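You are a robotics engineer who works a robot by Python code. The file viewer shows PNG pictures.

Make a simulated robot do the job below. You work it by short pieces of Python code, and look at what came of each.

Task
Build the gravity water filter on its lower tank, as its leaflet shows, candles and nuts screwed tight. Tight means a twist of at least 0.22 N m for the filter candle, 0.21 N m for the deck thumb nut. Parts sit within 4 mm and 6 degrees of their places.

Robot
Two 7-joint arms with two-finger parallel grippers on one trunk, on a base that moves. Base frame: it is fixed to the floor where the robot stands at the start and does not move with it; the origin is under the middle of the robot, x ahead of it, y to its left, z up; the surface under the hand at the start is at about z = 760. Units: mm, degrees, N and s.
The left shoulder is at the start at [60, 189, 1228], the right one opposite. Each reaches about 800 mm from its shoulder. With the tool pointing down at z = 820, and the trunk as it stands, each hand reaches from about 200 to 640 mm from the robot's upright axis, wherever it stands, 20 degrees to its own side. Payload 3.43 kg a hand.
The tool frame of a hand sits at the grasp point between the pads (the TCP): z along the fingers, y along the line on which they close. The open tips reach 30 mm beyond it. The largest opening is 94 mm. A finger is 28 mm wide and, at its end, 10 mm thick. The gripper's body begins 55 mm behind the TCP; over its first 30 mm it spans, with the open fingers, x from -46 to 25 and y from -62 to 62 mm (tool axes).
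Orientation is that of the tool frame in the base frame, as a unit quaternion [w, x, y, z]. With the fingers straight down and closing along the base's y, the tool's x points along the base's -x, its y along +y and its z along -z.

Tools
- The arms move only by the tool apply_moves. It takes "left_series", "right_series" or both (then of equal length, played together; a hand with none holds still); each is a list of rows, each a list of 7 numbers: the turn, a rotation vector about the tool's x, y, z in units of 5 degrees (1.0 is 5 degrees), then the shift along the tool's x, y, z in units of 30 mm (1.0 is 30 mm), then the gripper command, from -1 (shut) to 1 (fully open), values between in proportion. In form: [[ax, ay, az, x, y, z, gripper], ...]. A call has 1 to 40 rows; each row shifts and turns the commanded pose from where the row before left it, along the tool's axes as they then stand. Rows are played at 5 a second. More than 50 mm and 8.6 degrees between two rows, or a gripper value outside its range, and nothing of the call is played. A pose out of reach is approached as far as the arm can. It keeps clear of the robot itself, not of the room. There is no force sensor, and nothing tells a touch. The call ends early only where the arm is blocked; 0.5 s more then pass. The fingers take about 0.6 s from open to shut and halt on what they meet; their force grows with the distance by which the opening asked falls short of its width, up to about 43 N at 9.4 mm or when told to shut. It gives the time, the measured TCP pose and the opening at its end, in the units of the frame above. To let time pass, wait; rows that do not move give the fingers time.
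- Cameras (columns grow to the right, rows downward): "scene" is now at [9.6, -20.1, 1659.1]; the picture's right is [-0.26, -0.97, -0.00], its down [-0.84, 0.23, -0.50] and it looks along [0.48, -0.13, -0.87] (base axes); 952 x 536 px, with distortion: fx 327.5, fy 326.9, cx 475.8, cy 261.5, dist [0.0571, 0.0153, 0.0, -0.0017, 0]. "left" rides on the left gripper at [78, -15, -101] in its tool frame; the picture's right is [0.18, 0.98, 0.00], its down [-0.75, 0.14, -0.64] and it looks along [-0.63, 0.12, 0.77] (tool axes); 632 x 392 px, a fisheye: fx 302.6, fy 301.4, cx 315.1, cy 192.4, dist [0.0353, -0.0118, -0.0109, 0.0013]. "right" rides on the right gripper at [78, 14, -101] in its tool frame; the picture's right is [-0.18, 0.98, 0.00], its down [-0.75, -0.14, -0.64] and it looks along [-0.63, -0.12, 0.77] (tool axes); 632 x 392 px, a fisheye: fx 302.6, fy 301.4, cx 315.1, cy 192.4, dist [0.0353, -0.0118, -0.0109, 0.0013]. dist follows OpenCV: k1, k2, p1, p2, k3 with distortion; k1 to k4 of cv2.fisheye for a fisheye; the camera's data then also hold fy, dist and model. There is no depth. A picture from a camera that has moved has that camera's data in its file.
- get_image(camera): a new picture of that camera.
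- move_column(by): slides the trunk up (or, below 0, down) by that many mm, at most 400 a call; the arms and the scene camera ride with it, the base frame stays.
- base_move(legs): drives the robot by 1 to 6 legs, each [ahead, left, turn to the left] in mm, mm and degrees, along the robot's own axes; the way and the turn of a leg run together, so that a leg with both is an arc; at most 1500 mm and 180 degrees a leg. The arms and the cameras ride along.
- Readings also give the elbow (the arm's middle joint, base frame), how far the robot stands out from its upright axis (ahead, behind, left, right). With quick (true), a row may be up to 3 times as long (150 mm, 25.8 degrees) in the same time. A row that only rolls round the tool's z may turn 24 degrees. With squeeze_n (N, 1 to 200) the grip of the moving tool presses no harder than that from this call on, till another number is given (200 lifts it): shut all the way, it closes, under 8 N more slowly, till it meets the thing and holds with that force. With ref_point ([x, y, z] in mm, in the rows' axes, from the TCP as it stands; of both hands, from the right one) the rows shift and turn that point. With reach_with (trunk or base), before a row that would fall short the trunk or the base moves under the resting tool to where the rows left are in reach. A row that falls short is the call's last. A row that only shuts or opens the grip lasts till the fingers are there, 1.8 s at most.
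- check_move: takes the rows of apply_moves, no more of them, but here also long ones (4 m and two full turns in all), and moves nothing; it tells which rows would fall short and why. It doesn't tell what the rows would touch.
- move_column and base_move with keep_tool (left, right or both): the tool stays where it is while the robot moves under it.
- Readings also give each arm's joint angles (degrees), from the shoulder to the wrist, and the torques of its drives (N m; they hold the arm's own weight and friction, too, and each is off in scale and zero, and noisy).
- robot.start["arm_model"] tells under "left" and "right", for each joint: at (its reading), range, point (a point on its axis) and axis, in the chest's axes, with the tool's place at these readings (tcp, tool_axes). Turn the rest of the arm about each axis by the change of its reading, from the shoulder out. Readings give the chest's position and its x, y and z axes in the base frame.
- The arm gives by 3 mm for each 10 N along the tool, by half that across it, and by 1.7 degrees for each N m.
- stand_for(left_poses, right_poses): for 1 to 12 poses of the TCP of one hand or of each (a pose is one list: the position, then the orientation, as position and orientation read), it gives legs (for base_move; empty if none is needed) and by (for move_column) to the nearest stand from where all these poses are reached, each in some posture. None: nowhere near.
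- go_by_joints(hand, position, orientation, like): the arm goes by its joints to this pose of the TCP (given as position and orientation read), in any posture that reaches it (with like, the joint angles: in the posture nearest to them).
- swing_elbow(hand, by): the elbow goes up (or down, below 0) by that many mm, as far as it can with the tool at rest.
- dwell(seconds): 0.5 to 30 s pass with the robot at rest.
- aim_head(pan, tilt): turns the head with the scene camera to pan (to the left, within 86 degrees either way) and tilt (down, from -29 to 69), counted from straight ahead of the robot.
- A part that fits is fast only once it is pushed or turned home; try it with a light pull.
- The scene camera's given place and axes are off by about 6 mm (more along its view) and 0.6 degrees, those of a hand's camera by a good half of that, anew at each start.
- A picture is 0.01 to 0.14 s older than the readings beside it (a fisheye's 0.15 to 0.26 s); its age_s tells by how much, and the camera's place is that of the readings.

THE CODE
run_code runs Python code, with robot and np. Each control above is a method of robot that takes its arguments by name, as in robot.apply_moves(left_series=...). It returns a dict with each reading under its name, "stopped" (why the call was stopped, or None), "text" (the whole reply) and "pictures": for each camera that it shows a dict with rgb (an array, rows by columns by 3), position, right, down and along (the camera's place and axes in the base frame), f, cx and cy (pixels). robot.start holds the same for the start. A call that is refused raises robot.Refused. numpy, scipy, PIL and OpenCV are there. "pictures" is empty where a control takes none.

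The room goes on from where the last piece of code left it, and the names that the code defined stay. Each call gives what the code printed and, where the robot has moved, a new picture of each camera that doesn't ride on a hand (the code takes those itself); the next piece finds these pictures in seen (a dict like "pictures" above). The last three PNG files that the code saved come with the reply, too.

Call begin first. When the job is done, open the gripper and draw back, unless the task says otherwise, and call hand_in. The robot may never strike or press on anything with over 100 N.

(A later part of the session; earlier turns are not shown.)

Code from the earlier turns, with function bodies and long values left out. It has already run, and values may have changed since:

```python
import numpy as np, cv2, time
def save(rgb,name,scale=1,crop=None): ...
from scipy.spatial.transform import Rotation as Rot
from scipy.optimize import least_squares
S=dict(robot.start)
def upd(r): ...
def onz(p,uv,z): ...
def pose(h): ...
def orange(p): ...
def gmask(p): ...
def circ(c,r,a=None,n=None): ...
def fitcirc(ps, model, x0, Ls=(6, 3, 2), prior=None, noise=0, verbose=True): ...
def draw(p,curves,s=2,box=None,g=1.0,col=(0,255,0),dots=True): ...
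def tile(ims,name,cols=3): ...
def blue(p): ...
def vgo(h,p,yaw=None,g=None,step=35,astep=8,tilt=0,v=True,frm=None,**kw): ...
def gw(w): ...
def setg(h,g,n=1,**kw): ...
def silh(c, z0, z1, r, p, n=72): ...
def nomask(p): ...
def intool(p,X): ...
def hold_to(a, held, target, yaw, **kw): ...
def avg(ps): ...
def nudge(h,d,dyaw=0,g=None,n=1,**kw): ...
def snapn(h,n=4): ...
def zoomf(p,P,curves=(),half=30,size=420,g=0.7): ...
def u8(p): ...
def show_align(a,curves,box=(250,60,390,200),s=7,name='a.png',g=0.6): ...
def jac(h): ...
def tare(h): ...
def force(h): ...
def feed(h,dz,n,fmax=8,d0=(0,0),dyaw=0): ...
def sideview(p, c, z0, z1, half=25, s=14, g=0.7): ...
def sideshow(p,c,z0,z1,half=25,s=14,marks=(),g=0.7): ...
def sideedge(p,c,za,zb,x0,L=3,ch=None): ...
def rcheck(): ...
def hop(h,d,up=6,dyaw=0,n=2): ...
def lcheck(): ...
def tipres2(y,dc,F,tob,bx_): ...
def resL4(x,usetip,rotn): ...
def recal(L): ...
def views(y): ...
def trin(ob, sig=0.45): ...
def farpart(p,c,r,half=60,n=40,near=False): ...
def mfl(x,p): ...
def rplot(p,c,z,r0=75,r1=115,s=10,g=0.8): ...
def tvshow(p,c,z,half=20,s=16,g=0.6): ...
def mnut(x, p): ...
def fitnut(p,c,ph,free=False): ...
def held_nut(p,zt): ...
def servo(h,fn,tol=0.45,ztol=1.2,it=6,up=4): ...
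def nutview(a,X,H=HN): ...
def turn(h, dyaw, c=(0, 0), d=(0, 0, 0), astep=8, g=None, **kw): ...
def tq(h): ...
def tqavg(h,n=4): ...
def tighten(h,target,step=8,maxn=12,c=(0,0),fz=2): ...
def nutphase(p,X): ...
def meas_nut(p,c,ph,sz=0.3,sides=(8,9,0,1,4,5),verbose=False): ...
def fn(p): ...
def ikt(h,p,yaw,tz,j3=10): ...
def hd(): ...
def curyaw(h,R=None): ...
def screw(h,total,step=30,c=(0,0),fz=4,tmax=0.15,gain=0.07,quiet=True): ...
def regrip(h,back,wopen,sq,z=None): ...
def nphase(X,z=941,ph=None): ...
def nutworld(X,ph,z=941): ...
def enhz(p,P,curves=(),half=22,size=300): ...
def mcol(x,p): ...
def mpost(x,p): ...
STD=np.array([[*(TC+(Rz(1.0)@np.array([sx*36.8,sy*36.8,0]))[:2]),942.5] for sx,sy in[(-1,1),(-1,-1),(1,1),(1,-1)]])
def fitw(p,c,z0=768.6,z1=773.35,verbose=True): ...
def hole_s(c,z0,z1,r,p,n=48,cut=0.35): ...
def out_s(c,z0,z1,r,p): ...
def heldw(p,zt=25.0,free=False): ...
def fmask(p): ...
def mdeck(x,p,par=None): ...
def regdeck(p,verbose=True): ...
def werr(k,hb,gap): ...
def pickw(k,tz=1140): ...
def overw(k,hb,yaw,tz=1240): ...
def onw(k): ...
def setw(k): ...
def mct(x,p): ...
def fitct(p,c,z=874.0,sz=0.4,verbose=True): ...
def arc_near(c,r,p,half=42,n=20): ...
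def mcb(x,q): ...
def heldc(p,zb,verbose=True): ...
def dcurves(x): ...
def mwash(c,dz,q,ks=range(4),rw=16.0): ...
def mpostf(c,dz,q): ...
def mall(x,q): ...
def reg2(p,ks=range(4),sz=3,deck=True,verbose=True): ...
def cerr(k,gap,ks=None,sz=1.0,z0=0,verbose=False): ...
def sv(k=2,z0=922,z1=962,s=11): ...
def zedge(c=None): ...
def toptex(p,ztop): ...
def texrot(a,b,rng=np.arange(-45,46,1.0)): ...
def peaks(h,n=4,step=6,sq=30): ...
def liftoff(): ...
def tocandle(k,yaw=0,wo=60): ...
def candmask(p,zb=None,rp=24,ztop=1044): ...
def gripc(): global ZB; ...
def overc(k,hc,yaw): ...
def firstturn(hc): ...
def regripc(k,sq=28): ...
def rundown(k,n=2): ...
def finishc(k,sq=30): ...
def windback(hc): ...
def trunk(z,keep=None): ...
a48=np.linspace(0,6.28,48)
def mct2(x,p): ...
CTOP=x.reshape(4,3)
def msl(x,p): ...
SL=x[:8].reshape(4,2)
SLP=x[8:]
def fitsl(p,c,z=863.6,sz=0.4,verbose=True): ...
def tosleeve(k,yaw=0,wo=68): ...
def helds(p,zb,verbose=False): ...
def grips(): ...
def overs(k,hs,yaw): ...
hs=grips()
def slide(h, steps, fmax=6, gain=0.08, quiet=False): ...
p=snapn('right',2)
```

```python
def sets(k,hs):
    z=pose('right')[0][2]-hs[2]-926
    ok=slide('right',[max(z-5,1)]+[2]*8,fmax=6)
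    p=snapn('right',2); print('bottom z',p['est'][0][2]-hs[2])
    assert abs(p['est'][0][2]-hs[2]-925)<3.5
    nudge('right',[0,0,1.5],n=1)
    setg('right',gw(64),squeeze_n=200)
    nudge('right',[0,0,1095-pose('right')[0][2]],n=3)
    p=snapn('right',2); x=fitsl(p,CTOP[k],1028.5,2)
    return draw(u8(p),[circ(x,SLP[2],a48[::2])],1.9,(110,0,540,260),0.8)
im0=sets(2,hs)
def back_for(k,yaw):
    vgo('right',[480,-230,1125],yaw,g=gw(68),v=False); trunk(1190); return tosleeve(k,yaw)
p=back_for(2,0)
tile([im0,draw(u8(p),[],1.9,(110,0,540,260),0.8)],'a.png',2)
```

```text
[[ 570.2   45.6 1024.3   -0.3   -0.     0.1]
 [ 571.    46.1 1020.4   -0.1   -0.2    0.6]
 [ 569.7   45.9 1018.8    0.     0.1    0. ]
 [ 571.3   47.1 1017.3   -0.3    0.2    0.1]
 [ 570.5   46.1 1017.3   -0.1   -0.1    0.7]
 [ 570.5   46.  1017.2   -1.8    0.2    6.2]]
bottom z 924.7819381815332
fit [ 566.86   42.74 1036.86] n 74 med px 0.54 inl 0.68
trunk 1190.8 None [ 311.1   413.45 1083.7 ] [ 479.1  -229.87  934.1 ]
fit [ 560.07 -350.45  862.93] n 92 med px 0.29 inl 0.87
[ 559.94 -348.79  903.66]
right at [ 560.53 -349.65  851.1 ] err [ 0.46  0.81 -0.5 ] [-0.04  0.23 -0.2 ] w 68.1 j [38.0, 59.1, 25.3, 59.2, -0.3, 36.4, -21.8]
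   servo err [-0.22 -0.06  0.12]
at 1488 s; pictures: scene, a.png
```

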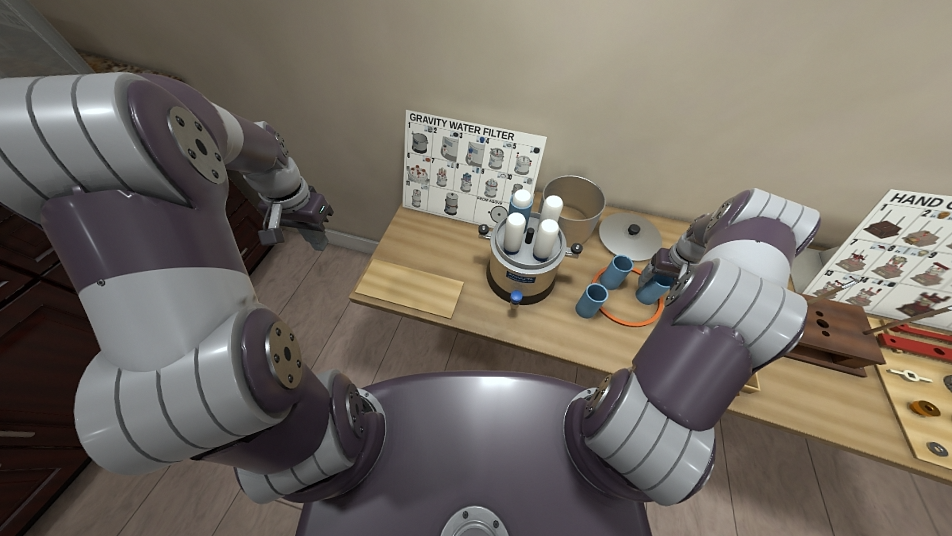

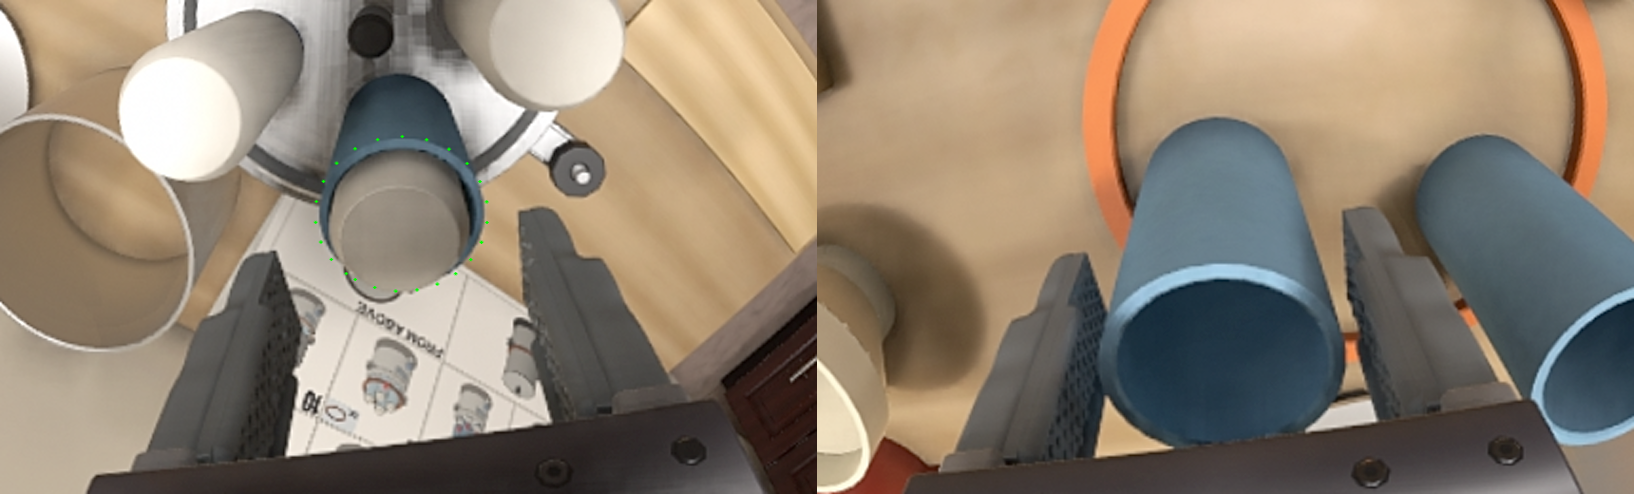

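```python
hs=grips()
p=overs(3,hs,-45); im0=draw(u8(p),[circ(c,18.2,a48[::2]) for c in CTOP],1.9,(110,0,540,260),0.8)
ok=slide('right',[4]*5+[8]*11)
if ok:
    im1=sets(3,hs)
    p=back_for(1,0)
    tile([im0,im1,draw(u8(p),[],1.9,(110,0,540,260),0.8)],'a.png',2)
```

```text
w 53.5 [-0.33 -0.27  0.13] [ 558.98 -350.87  850.6 ]
fit [ 561.65 -350.15  886.96] n 34 med px 0.6 inl 0.74
top [ -1.35   0.03 -10.76] bottom [-0.3  -0.46 91.94]
trunk 1384.6 None [ 311.32  412.03 1276.  ] [ 560.44 -351.08 1068.2 ]
right at [ 572.77  -29.93 1151.7 ] err [ 0.9 -0.8  1.7] [ 0.15 -0.38  0.24] w 53.7 j [-0.4, 42.9, 24.5, 69.3, 0.2, 42.8, 60.8]
held [-0.33 -0.25 91.94]
right at [ 573.39  -28.19 1141.5 ] err [ 1.58  0.53 -0.19] [ 0.02  0.11 -0.33] w 53.7 j [-0.6, 44.4, 24.5, 68.4, 0.1, 42.7, 61.6]
   servo err [-0.87 -0.45 -0.96]
[[ 573.2  -28.7 1136.6   -0.6    0.1    0.7]
 [ 572.6  -28.1 1132.9    0.2   -0.3   -0.3]
 [ 572.7  -27.9 1129.5    0.2    0.2   -0.8]
 [ 572.6  -29.6 1125.2   -0.    -0.2    0.3]
 [ 573.3  -28.  1122.    -0.2    0.1    0.4]
 [ 572.3  -30.  1113.7    0.1    0.3   -0.5]
 [ 573.1  -29.3 1105.4    0.    -0.2    0.5]
 [ 572.1  -30.4 1097.2    0.1   -0.2    0.1]
 [ 573.7  -29.5 1088.7    0.1    0.6   -0.7]
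 [ 573.1  -29.5 1081.6   -0.2   -0.3    0.5]
 [ 572.   -29.3 1073.8    0.3    0.5   -0.5]
 [ 572.4  -28.6 1064.7   -0.2   -0.5    0.6]
 [ 573.3  -30.  1055.7    0.1    0.3   -0.2]
 [ 572.7  -29.1 1048.1   -0.3   -0.7   -0.1]
 [ 574.2  -29.2 1041.8    0.2    0.3    0.3]
 [ 572.2  -29.3 1033.3    0.4   -0.3   -0.3]]
[[ 573.1  -28.2 1023.    -0.4    0.3    0.3]
 [ 572.8  -28.4 1020.9    0.2    0.2   -0.3]
 [ 572.5  -28.6 1019.1    0.1   -0.2   -0. ]
 [ 573.3  -29.1 1016.1   -0.5    0.2    0.6]
 [ 573.1  -28.9 1015.9   -0.1   -1.3    3.7]
 [ 573.1  -28.8 1015.8   -0.4   -1.9    6.4]]
bottom z 924.1342127155217
fit [ 572.19  -27.83 1028.87] n 66 med px 0.67 inl 0.61
trunk 1194.3 None [ 310.59  412.82 1082.7 ] [ 481.38 -231.89  929.5 ]
fit [ 579.11 -249.87  862.05] n 95 med px 0.24 inl 0.84
[ 577.56 -251.24  903.94]
right at [ 580.66 -249.16  851.9 ] err [1.55 0.71 0.3 ] [ 0.    0.   -0.32] w 68.3 j [25.8, 57.2, 27.0, 61.2, 0.1, 34.5, -9.8]
   servo err [-1.33 -0.76 -2.21]
   servo err [-0.23  0.05 -0.85]
at 1529 s; pictures: scene, a.png
```

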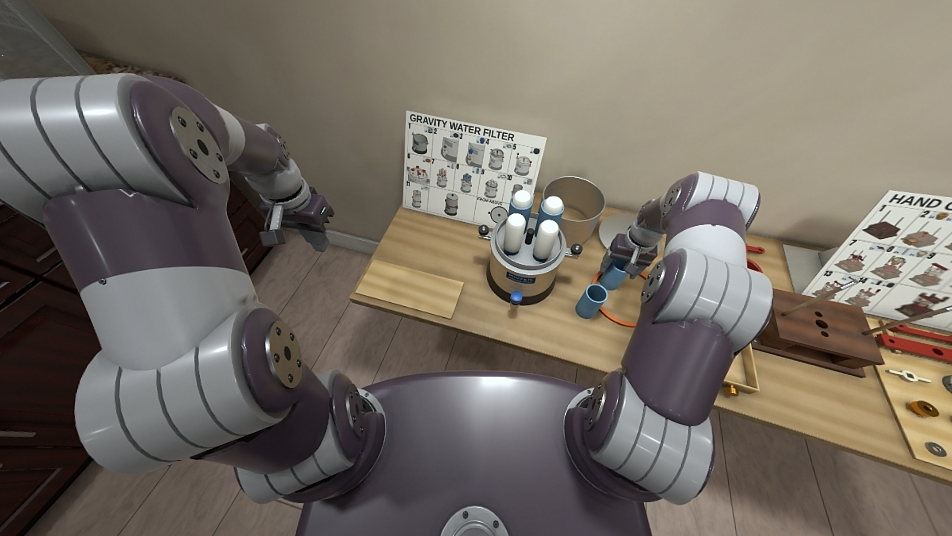

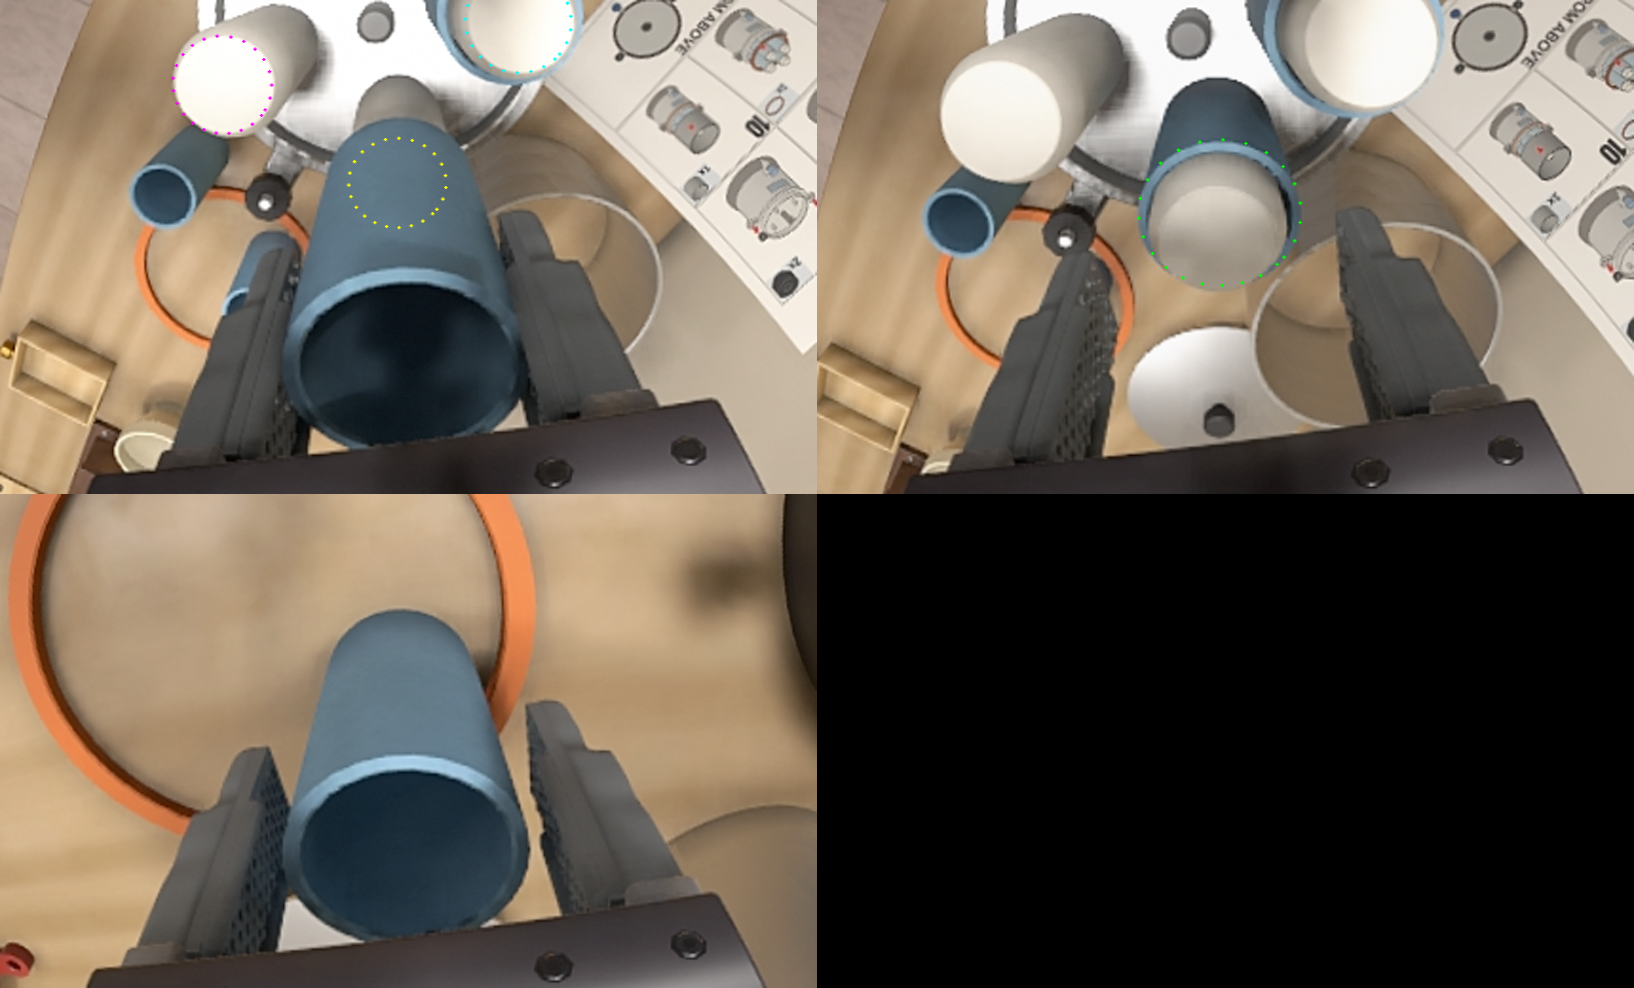

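```python
hs=grips()
p=overs(0,hs,-45); im0=draw(u8(p),[circ(c,18.2,a48[::2]) for c in CTOP],1.9,(110,0,540,260),0.8)
ok=slide('right',[4]*5+[8]*11)
if ok:
    im1=sets(0,hs)
    p=back_for(0,35)
    tile([im0,im1,draw(u8(p),[],1.9,(110,0,540,260),0.8)],'a.png',2)
```

```text
w 53.6 [0.02 0.19 0.33] [ 578.88 -249.    851.67]
fit [ 579.83 -249.07  887.55] n 32 med px 0.61 inl 0.62
top [ -0.4    0.36 -11.13] bottom [ 0.6   0.1  91.57]
trunk 1381.8 None [ 311.83  412.66 1272.6 ] [ 579.99 -250.49 1066.6 ]
right at [ 495.52   43.79 1149.4 ] err [-1.13 -0.16 -0.6 ] [ 0.02  0.11 -0.17] w 53.4 j [-12.6, 34.4, 29.9, 79.0, 0.0, 36.8, 73.6]
held [ 0.48  0.46 91.57]
right at [ 496.69   42.41 1140.6 ] err [ 0.02 -0.88 -1.03] [-0.07 -0.34  0.24] w 53.4 j [-12.7, 35.3, 30.3, 78.5, -0.2, 35.5, 73.4]
   servo err [-1.16 -0.22 -0.41]
   servo err [ 0.25 -0.21  1.08]
[[ 495.    42.7 1136.4   -0.1   -0.1    0.5]
 [ 495.2   43.3 1130.5    0.1   -0.2   -0.3]
 [ 496.1   43.2 1128.1    0.     0.2   -0.1]
 [ 495.    42.6 1123.1    0.4   -0.4    0.5]
 [ 496.1   43.1 1119.1   -0.3    0.2   -0.7]
 [ 496.    43.9 1111.1    0.7   -0.4   -0.1]
 [ 496.6   43.8 1103.9   -0.7    0.4    0.2]
 [ 495.4   43.6 1095.7    0.1   -0.1    0.2]
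 [ 495.6   43.3 1087.4   -0.5    0.3    0.2]
 [ 496.    43.7 1079.4   -0.     0.1   -0. ]
 [ 496.9   44.2 1073.     0.5   -0.7    0.5]
 [ 496.3   41.3 1065.2    0.6    0.1   -1.5]
 [ 495.4   44.3 1055.7   -0.7    0.5    0.7]
 [ 495.5   42.6 1047.8   -0.     0.1   -0.1]
 [ 495.3   42.9 1040.4    0.2   -0.3    0.3]
 [ 495.8   43.8 1031.5   -0.1    0.    -0.1]]
[[ 496.7   43.8 1022.4    0.     0.3    0.4]
 [ 497.    43.4 1021.4   -0.1    0.1   -0.2]
 [ 496.    44.4 1020.2    0.2   -0.4   -0.1]
 [ 497.    43.4 1016.9    0.     0.6    0.3]
 [ 496.9   43.7 1016.8    0.3   -2.4    5.3]
 [ 496.9   43.7 1016.8    1.1   -2.3   10.2]]
bottom z 925.5734195984489
fit [ 493.75   45.19 1034.71] n 69 med px 0.54 inl 0.68
trunk 1195.2 None [ 310.9   413.69 1082.9 ] [ 481.36 -230.18  933.8 ]
fit [ 469.7  -190.12  863.22] n 91 med px 0.32 inl 0.88
[ 470.19 -191.89  905.95]
right at [ 469.49 -189.76  851.3 ] err [-0.21  0.37 -0.3 ] [ 0.01 -0.26 -0.33] w 68.2 j [19.5, 37.8, 42.9, 85.3, 0.2, 13.6, -38.6]
   servo err [ 0.1  -1.38  0.13]
   servo err [ 0.4   0.02 -0.55]
at 1571 s; pictures: scene, a.png
```

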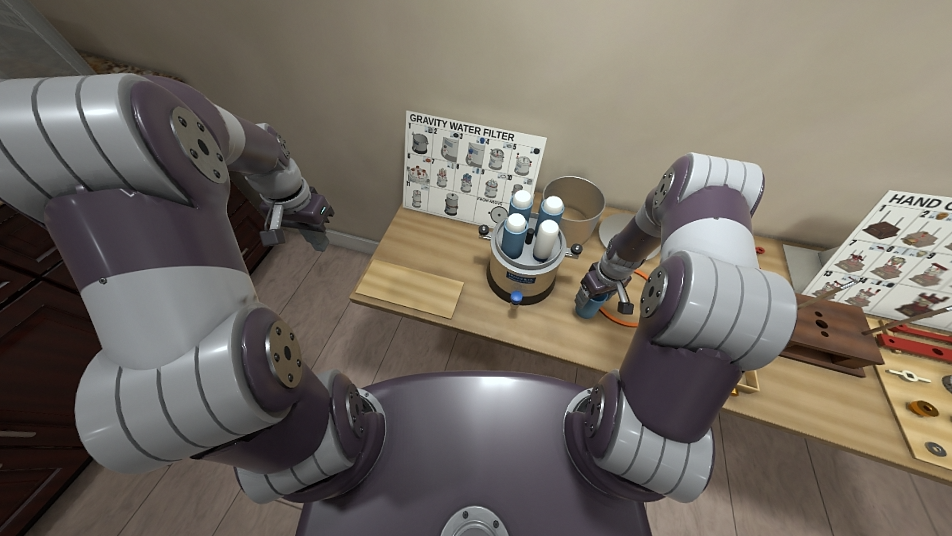

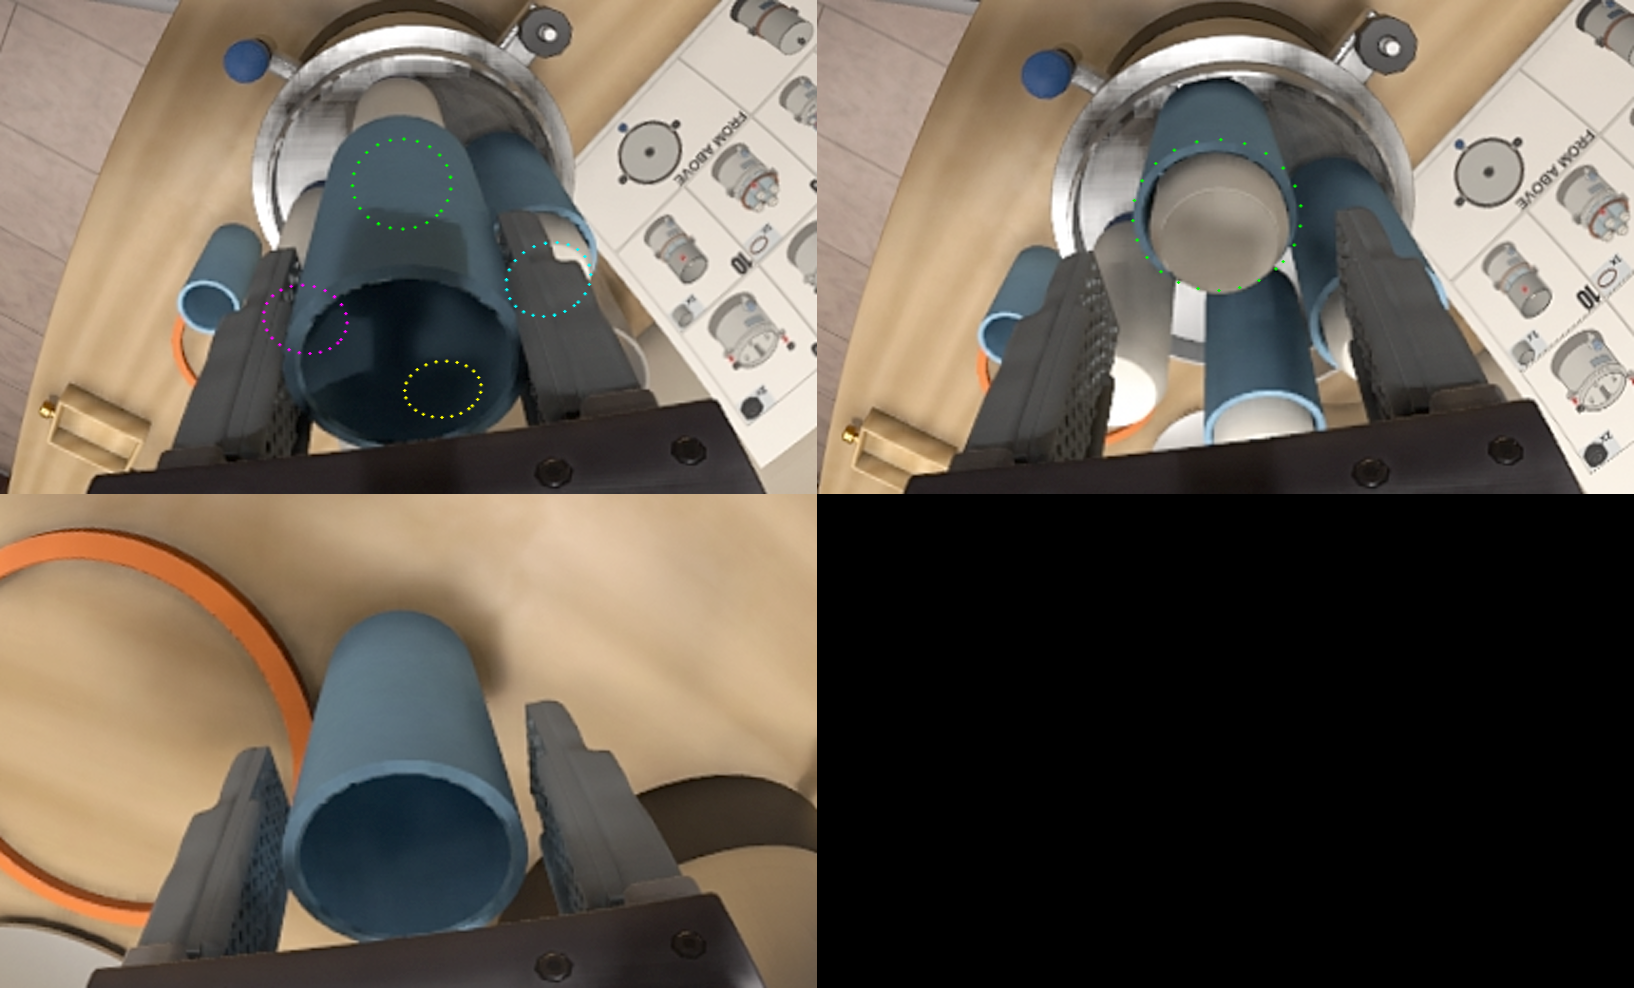

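```python
hs=grips()
p=overs(1,hs,45); im0=draw(u8(p),[circ(c,18.2,a48[::2]) for c in CTOP],1.9,(110,0,540,260),0.8)
ok=slide('right',[4]*5+[8]*11)
if ok:
    im1=sets(1,hs)
    vgo('right',[480,-260,1125],0,g=1,v=False)
    r=upd(robot.base_move(legs=[[0,0,-10]])); print(r['stopped'], hd(),pose('left')[0],pose('right')[0])
    trunk(1190)
    RS=[]
    for (x,y,z,yw) in [(520,-300,930,0),(535,-300,930,80),(535,-310,930,-80),(480,-300,900,0)]:
        vgo('right',[x,y,z],yw); RS.append(snapn('right',2))
    tile([im0,im1]+[draw(u8(p),[],1.9,(110,0,540,260),0.8) for p in RS],'a.png',2)
```

```text
w 53.6 [0.02 0.16 1.81] [ 471.   -191.1   852.09]
fit [ 469.91 -190.9   887.77] n 32 med px 0.33 inl 0.81
top [  0.82  -0.12 -12.3 ] bottom [ 1.29 -0.41 90.39]
trunk 1380.4 None [ 309.9  413.2 1271.1] [ 472.51 -191.49 1065.8 ]
right at [ 499.49  -30.74 1152.  ] err [ 1.69 -0.47  2.  ] [ 0.    0.   -0.35] w 53.6 j [-3.3, 28.9, 32.9, 85.0, -0.2, 33.1, -25.6]
held [ 0.92 -0.86 90.4 ]
right at [ 498.43  -28.25 1139.4 ] err [ 0.59  0.76 -0.87] [-0.1  -0.06  0.24] w 53.6 j [-3.7, 30.2, 33.5, 84.5, -0.2, 31.6, -25.6]
   servo err [-0.66 -0.91 -0.28]
   servo err [0.74 0.52 0.29]
[[ 496.6  -28.7 1135.4   -0.6    0.2    0.7]
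 [ 497.3  -29.1 1129.8    0.2    0.    -0.1]
 [ 497.4  -28.9 1126.     0.1   -0.3    0.3]
 [ 498.2  -29.5 1122.5   -0.     0.    -0.1]
 [ 495.7  -30.  1118.4    0.2    0.1   -0.2]
 [ 497.3  -29.3 1110.6   -0.2    0.     0.3]
 [ 498.2  -28.4 1103.5    0.4    0.6   -1.3]
 [ 496.3  -29.7 1094.3   -0.2   -0.7    1.1]
 [ 497.5  -29.7 1086.     0.1    0.    -0.3]
 [ 498.7  -29.6 1077.8   -0.3   -0.     0.8]
 [ 496.7  -28.7 1070.4    0.    -0.1   -0.1]
 [ 496.6  -29.  1062.2    0.6   -1.1   -0.5]
 [ 497.5  -28.9 1054.8   -0.4    1.3    0.3]
 [ 497.6  -26.9 1046.3    0.5   -0.8    0.3]
 [ 497.   -28.6 1038.4    1.3   -0.8   -0.1]
 [ 498.1  -29.3 1030.7   -0.6    0.4   -0.5]]
[[ 497.7  -29.7 1020.5   -0.8    0.1    0.8]
 [ 497.2  -28.  1018.9    0.3    0.3    0.1]
 [ 497.2  -28.8 1017.6   -0.2   -0.3    0.1]
 [ 497.   -28.9 1017.5    0.4   -0.5    3.2]
 [ 497.1  -29.  1017.4   -1.4   -2.    10.1]]
bottom z 927.2503643666552
fit [ 495.07  -31.04 1032.36] n 83 med px 0.63 inl 0.58
None 5.699999999999999 [ 378.24  353.21 1272.9 ] [ 426.57 -340.55 1125.1 ]
trunk 1191.4 None [ 377.45  353.33 1083.7 ] [ 430.34 -341.99  935.  ]
right at [ 518.36 -297.82  930.7 ] err [-1.64  2.18  0.7 ] [-0.04  0.23 -0.2 ] w 93.5 j [20.5, 41.0, 29.1, 73.6, -0.1, 36.5, -14.5]
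right at [ 535.74 -300.68  930.3 ] err [ 0.74 -0.68  0.3 ] [-0.03  0.32  0.33] w 93.5 j [20.3, 44.2, 26.9, 69.7, -0.1, 39.2, -94.8]
right at [ 532.92 -310.65  930.  ] err [-2.08 -0.65  0.  ] [-0.11 -0.2  -0.03] w 93.5 j [21.5, 44.3, 26.9, 69.7, -0.1, 38.7, 64.4]
right at [ 480.92 -298.8   900.  ] err [0.92 1.2  0.  ] [ 0.4  -0.28  0.27] w 93.5 j [22.1, 38.6, 34.4, 79.4, 0.8, 27.4, -17.4]
at 1622 s; pictures: scene, a.png
```

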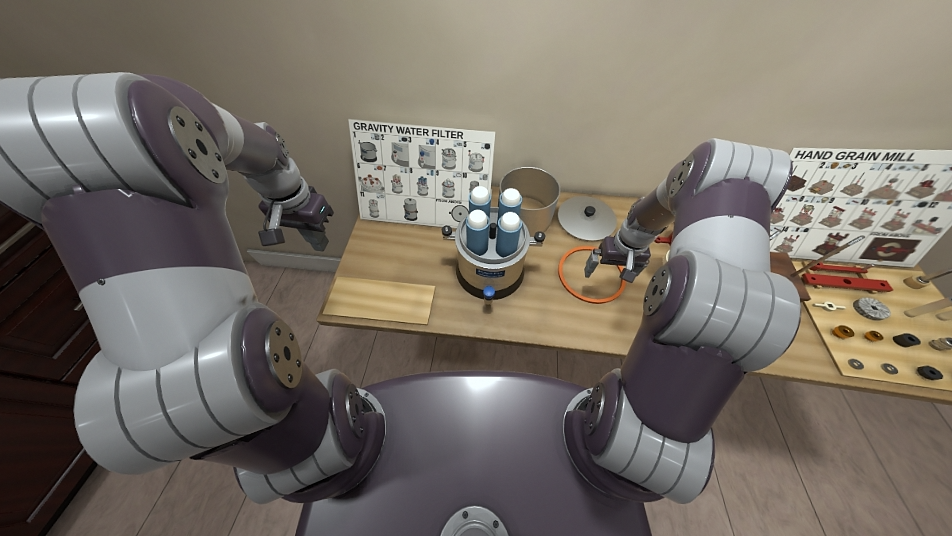

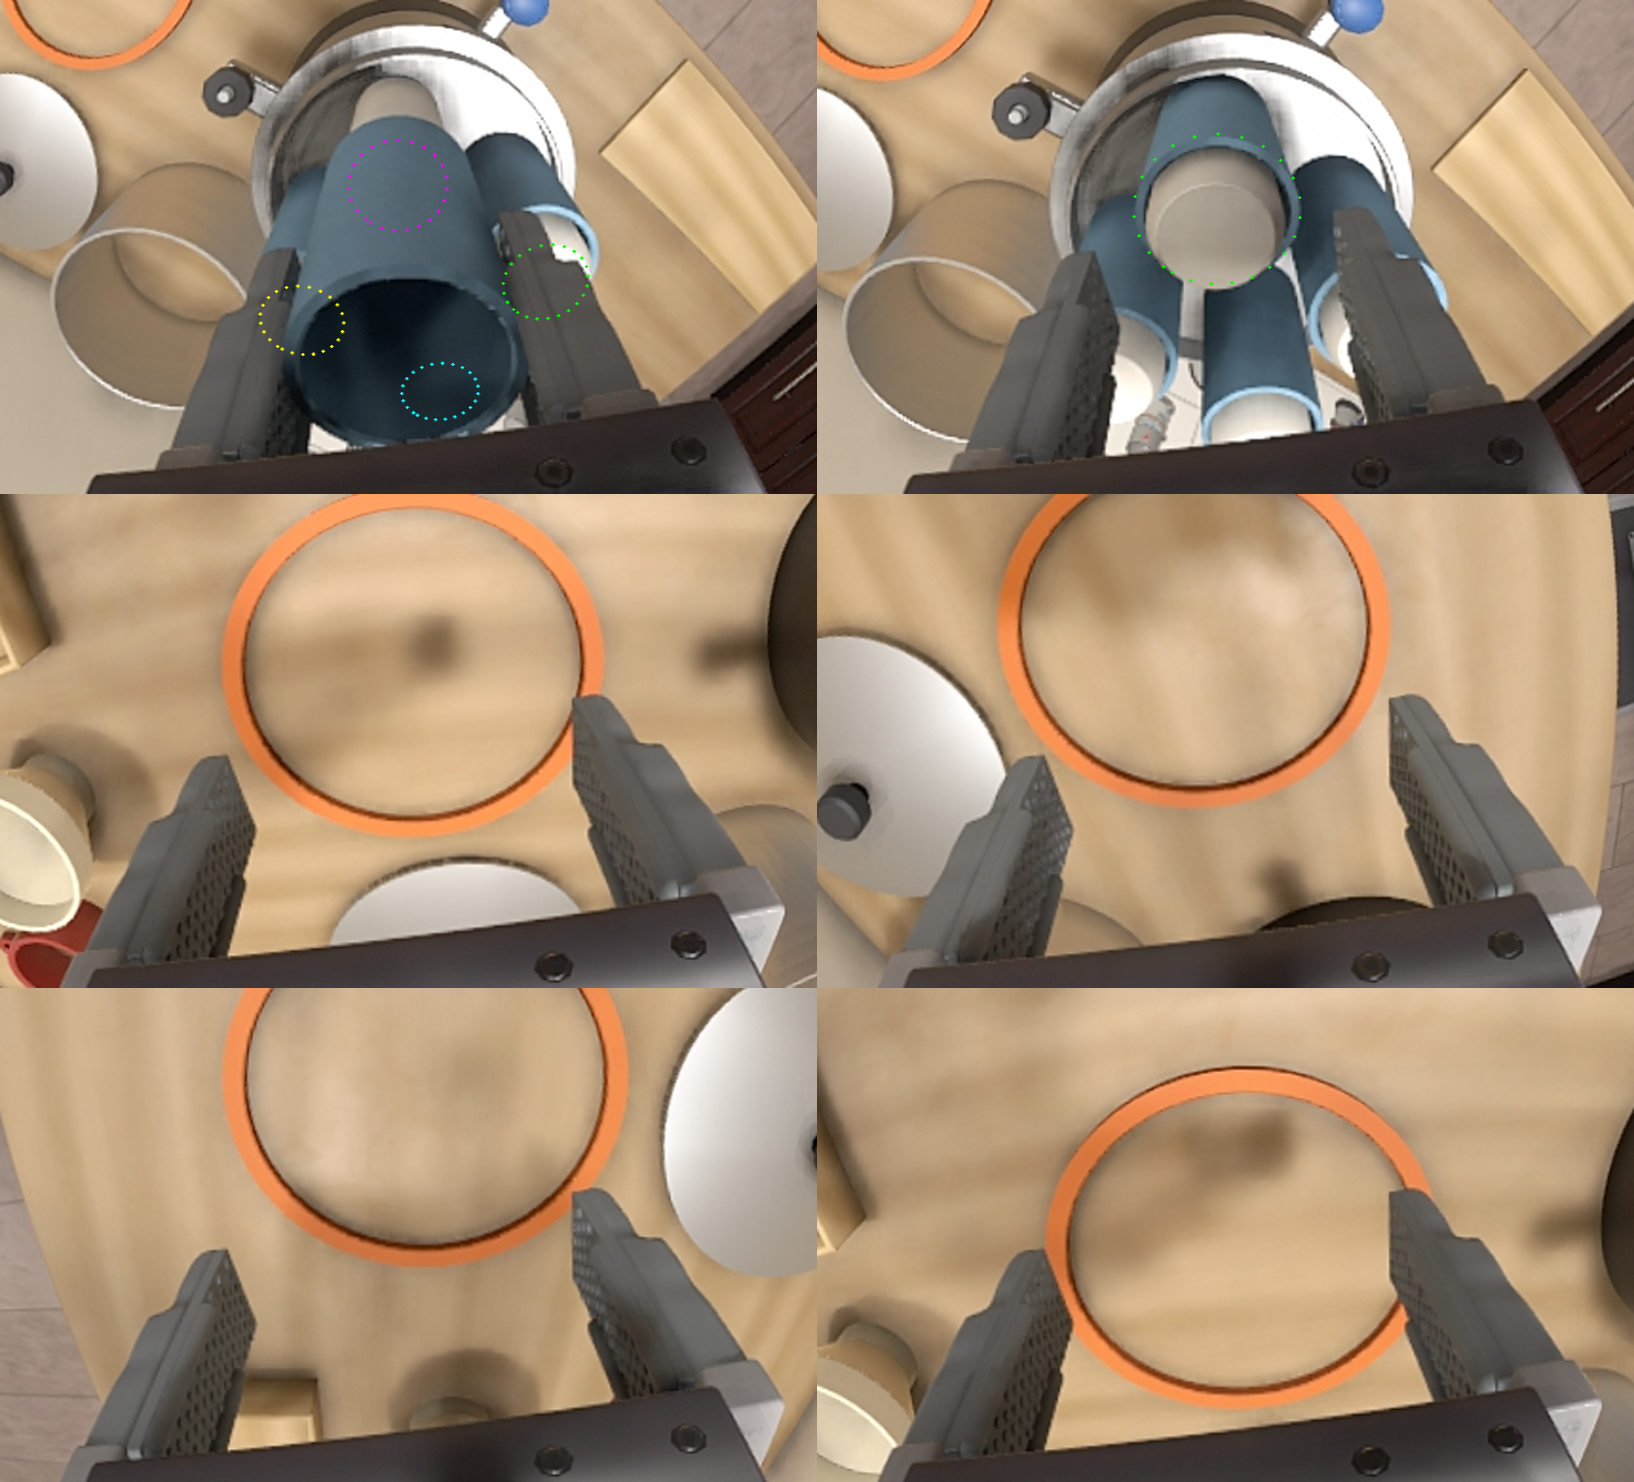

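```python
def silh_in(c,z0,z1,r,p,n=90):
    a=np.linspace(0,2*np.pi,n,endpoint=False); d=np.c_[np.cos(a),np.sin(a)]
    pts=np.array(c[:2])+d*r
    seen=((p['position'][:2]-pts)*(-d)).sum(1)>0   # inner wall visible
    z=np.where(seen,z0,z1); return np.c_[pts,z],np.c_[pts+d,z]
def mring(x,p):
    o=orange(p)*255; lum=p['rgb'][...,0].astype(float)
    a=np.linspace(0,2*np.pi,90,endpoint=False)
    return [silh(x,x[2],x[3],x[5],p,90)+(-1,o),silh_in(x,x[2],x[3],x[4],p)+(1,o)]
u=onz(RS[3],[[(1243-817)/1.9+110,(1238-988)/1.9]],765); print(u)
x=fitcirc(RS,mring,[u[0],u[1],761,766,85,96],(10,5,2,1.5),noise=0.5); RG=x.copy(); print(fitcirc.nz)
p=RS[3]
tile([zoomf(p,[RG[0]+RG[5]*np.cos(a),RG[1]+RG[5]*np.sin(a),763],[m[0] for m in mring(RG,p)]+[circ([*RG[:2],RG[3]],RG[4])],30,500,0.8) for a in np.radians([0,180,-120])],'a.png',3)
```

```text
[ 532.64 -293.85  765.  ]
fit [ 543.02 -295.79  770.97  763.75   81.67   94.28] n 454 med px 0.5 inl 0.72
[[ 0.52 -0.52 -5.1 ]
 [-0.51 -0.63  4.43]
 [-0.33  0.91  4.59]
 [ 0.33  0.52 -0.14]]
at 1622 s; pictures: a.png
```

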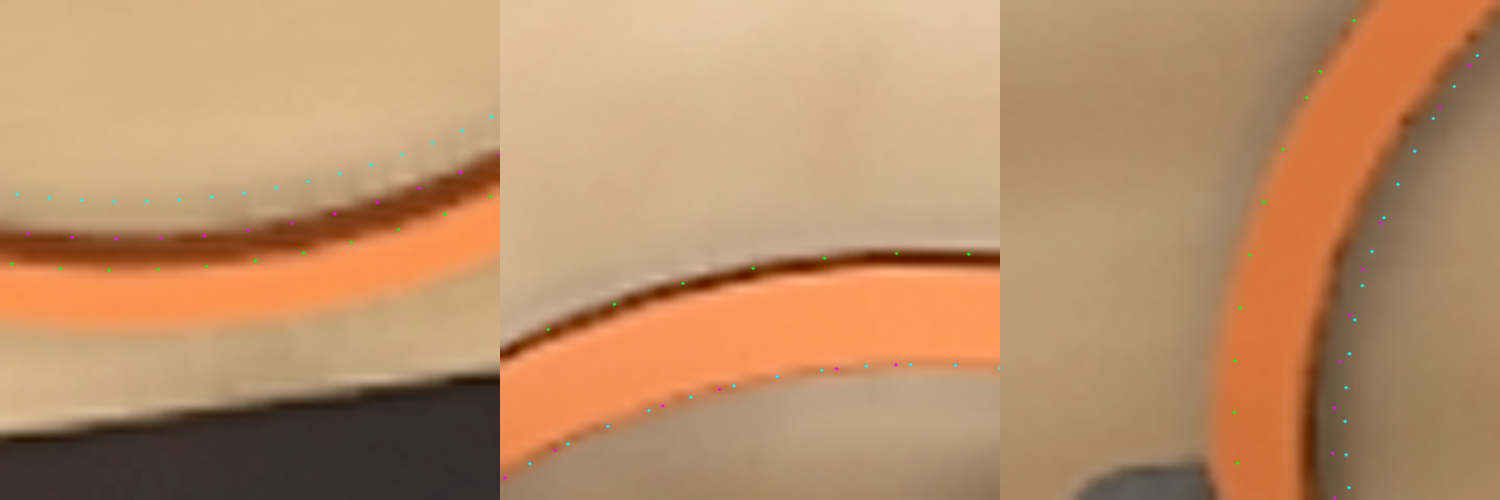

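```python
for p in RS:
    o=orange(p); m=(o>0.3)&(p['rgb'][...,0]>190)&(gmask(p)==0); v,u=np.nonzero(m); X=onz(p,np.c_[u,v],767)
    X=X[np.hypot(X[:,0]-540,X[:,1]+296)<115]
    s=least_squares(lambda c:np.hypot(X[:,0]-c[0],X[:,1]-c[1])-c[2],[540,-296,90]); r=np.hypot(X[:,0]-s.x[0],X[:,1]-s.x[1]); print(s.x,np.percentile(r,[1,99]))
x=fitcirc(RS,mring,[s.x[0],s.x[1],761,767,np.percentile(r,1),np.percentile(r,99)],(3,2,1.5),noise=0.5); RG=x.copy(); print(fitcirc.nz)
p=RS[3]
tile([zoomf(p,[RG[0]+RG[5]*np.cos(a),RG[1]+RG[5]*np.sin(a),763],[m[0] for m in mring(RG,p)]+[circ([*RG[:2],RG[3]],RG[4])],30,500,0.8) for a in np.radians([0,180,-120])],'a.png',3)
```

```text
[ 548.19 -295.94   92.06] [86.54 97.29]
[ 548.17 -295.68   92.18] [86.99 97.21]
[ 548.25 -296.28   92.26] [87.3  97.38]
[ 547.39 -296.14   91.93] [86.95 97.72]
fit [ 548.17 -296.04  760.63  767.13   86.66   97.44] n 563 med px 0.14 inl 1.0
[[ 0.02 -0.26  0.02]
 [-0.02 -0.24  0.03]
 [-0.23  0.24 -0.18]
 [ 0.23  0.27  0.12]]
at 1622 s; pictures: a.png
```

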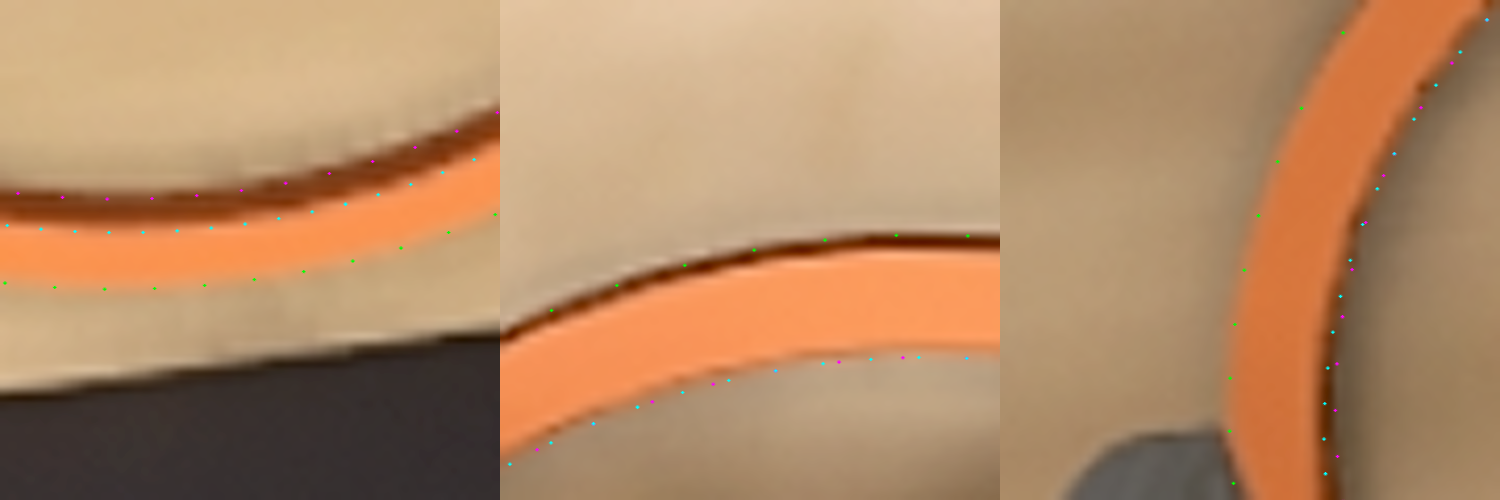

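```python
GP=np.array([RG[0],RG[1]-91.7])
vgo('right',[*GP,830],0,g=gw(28),squeeze_n=200)
def fitring(p,c,z=760.6,tilt=False,sz=0.5,Ls=(4,2,1.5),verbose=True):
    def m(x,q): return mring([x[0],x[1],x[2],x[2]+6.5,RG[4],RG[5]],q)
    return fitcirc([p],m,[c[0],c[1],z],Ls,prior=lambda x:[(x[2]-z)/sz],verbose=verbose)
p=snapn('right',2); x=fitring(p,RG)
vgo('right',[x[0],x[1]-91.7,797],0,frm=p['est'])
p=snapn('right',2); x=fitring(p,RG); print(intool(p,x),p['est'][0])
save(draw(u8(p),[m[0] for m in mring([x[0],x[1],x[2],x[2]+6.5,RG[4],RG[5]],p)],2),'a.png')
```

```text
right at [ 547.03 -385.89  831.9 ] err [-1.15  1.84  1.9 ] [0.09 0.13 0.13] w 28.7 j [29.4, 68.4, 20.5, 50.1, -0.1, 41.0, -23.7]
fit [ 548.51 -296.56  760.74] n 109 med px 0.36 inl 0.99
right at [ 549.26 -388.36  795.9 ] err [ 0.75 -0.1  -1.1 ] [-0.11 -0.02  0.13] w 28.7 j [29.4, 75.4, 18.7, 45.1, -0.1, 40.8, -23.7]
fit [ 548.81 -295.94  759.8 ] n 92 med px 0.57 inl 0.9
[ 0.1  92.46 36.5 ] [ 549.08 -388.38  796.36]
at 1625 s; pictures: scene, a.png
```

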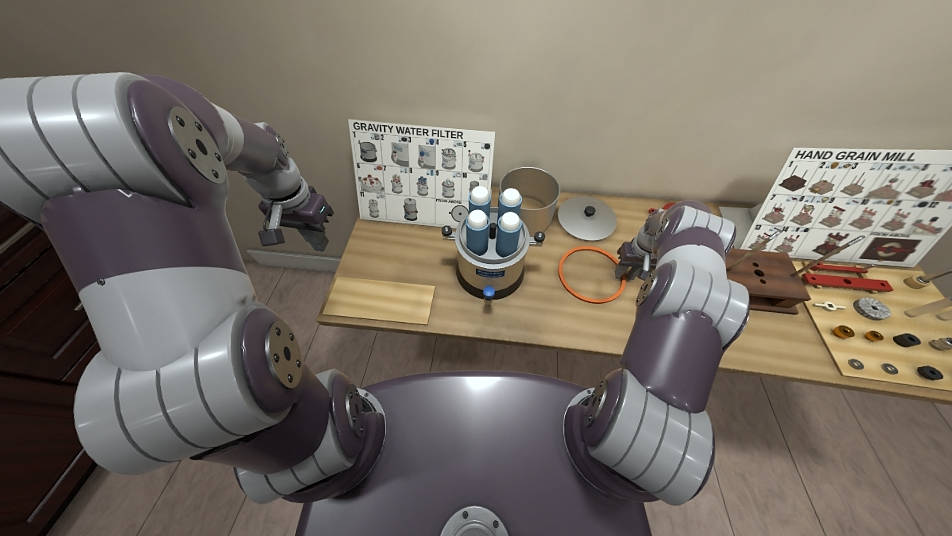

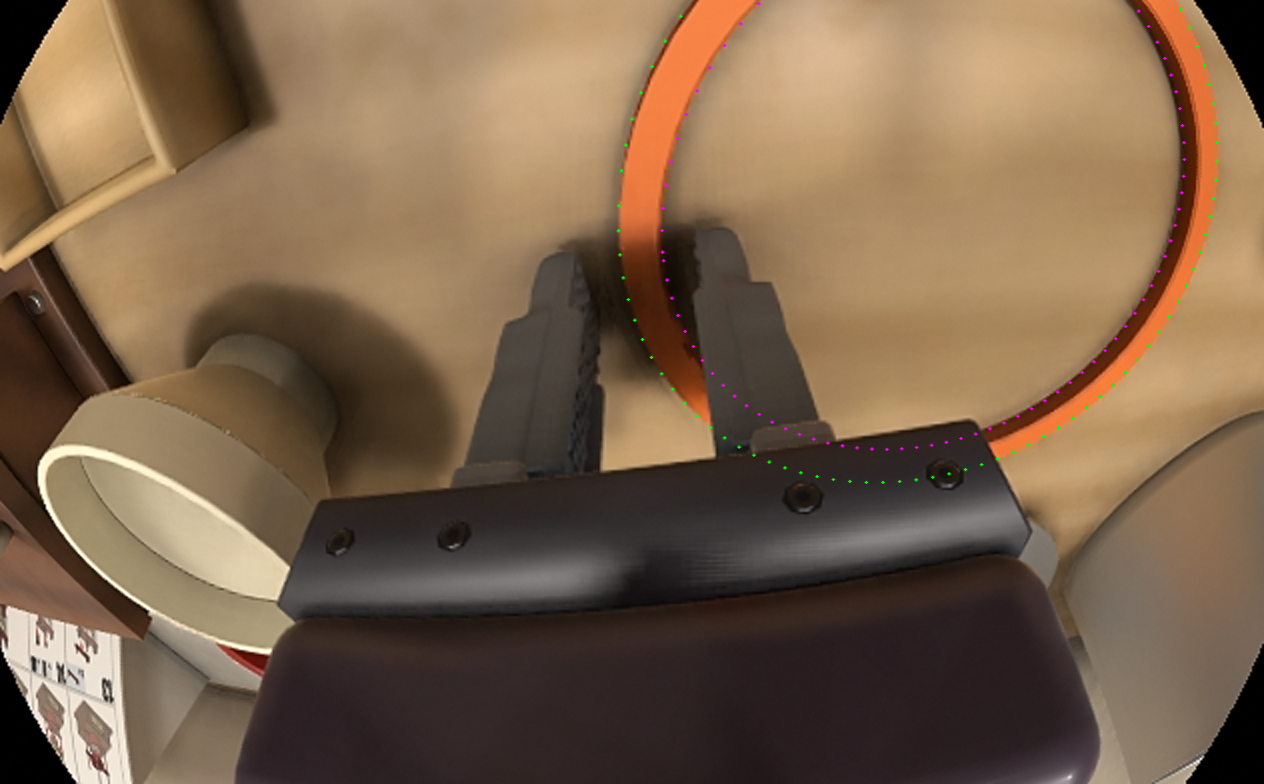

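```python
tare('right'); nudge('right',[0,0.5,-3],n=2); print(pose('right')[0],force('right'))
ok=feed('right',1.0,5,fmax=2.0)
if not ok: nudge('right',[0,0,1.5],n=2)
print(pose('right')[0],force('right'))
w=setg('right',-1,squeeze_n=40); print(w,force('right'))
pr0=snapn('right',2); print(pr0['est'][0])
nudge('right',[0,0,25],n=5); pr1=snapn('right',2); print(S['right_gripper_width'],force('right'))
def ringpts(x,p,n=120):
    Rr=Rot.from_rotvec([x[3],x[4],0],degrees=True).as_matrix(); c=np.array(x[:3]); o=orange(p)*255
    q=dict(position=Rr.T@(p['position']-c))
    out=[]
    for (a,b),pol in ((silh([0,0],0,6.5,RG[5],q,n),-1),(silh_in([0,0],0,6.5,RG[4],q,n),1)):
        out.append((a@Rr.T+c,b@Rr.T+c,pol,o))
    return out
def fitring5(ps,x0,Ls=(8,4,2,1.5),prior=None,verbose=True,noise=0): return fitcirc(ps,ringpts,x0,Ls,prior=prior,verbose=verbose,noise=noise)
P,R=pr1['est']; x=fitring5([pr1],[P[0],P[1]+91.7,P[2]-33,-1,0]); print(intool(pr1,x[:3]))
save(draw(u8(pr1),[m[0] for m in ringpts(x,pr1)],2),'a.png')
```

```text
[ 548.   -386.48  793.1 ] [ 0.39  0.21 -0.41]
   [ 547.65 -387.8   791.3 ] F [ 0.1   0.16 -0.07]
   [ 548.62 -387.53  790.9 ] F [-0.18 -0.42  0.08]
   [ 549.16 -387.    790.6 ] F [-0.29  0.16 -0.01]
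   [ 549.54 -386.86  790.5 ] F [-2.93 -1.88  3.23]
[ 549.57 -386.95  790.5 ] [-0.52  0.52  1.11]
10.1 [ 0.23  0.23 -0.46]
[ 548.87 -388.11  790.32]
10.0 [ 0.11 -0.13 -0.7 ]
fit [ 548.7  -296.57  785.18    0.52    0.08] n 95 med px 0.46 inl 0.79
[-0.99 91.6  30.96]
at 1633 s; pictures: scene, a.png
```

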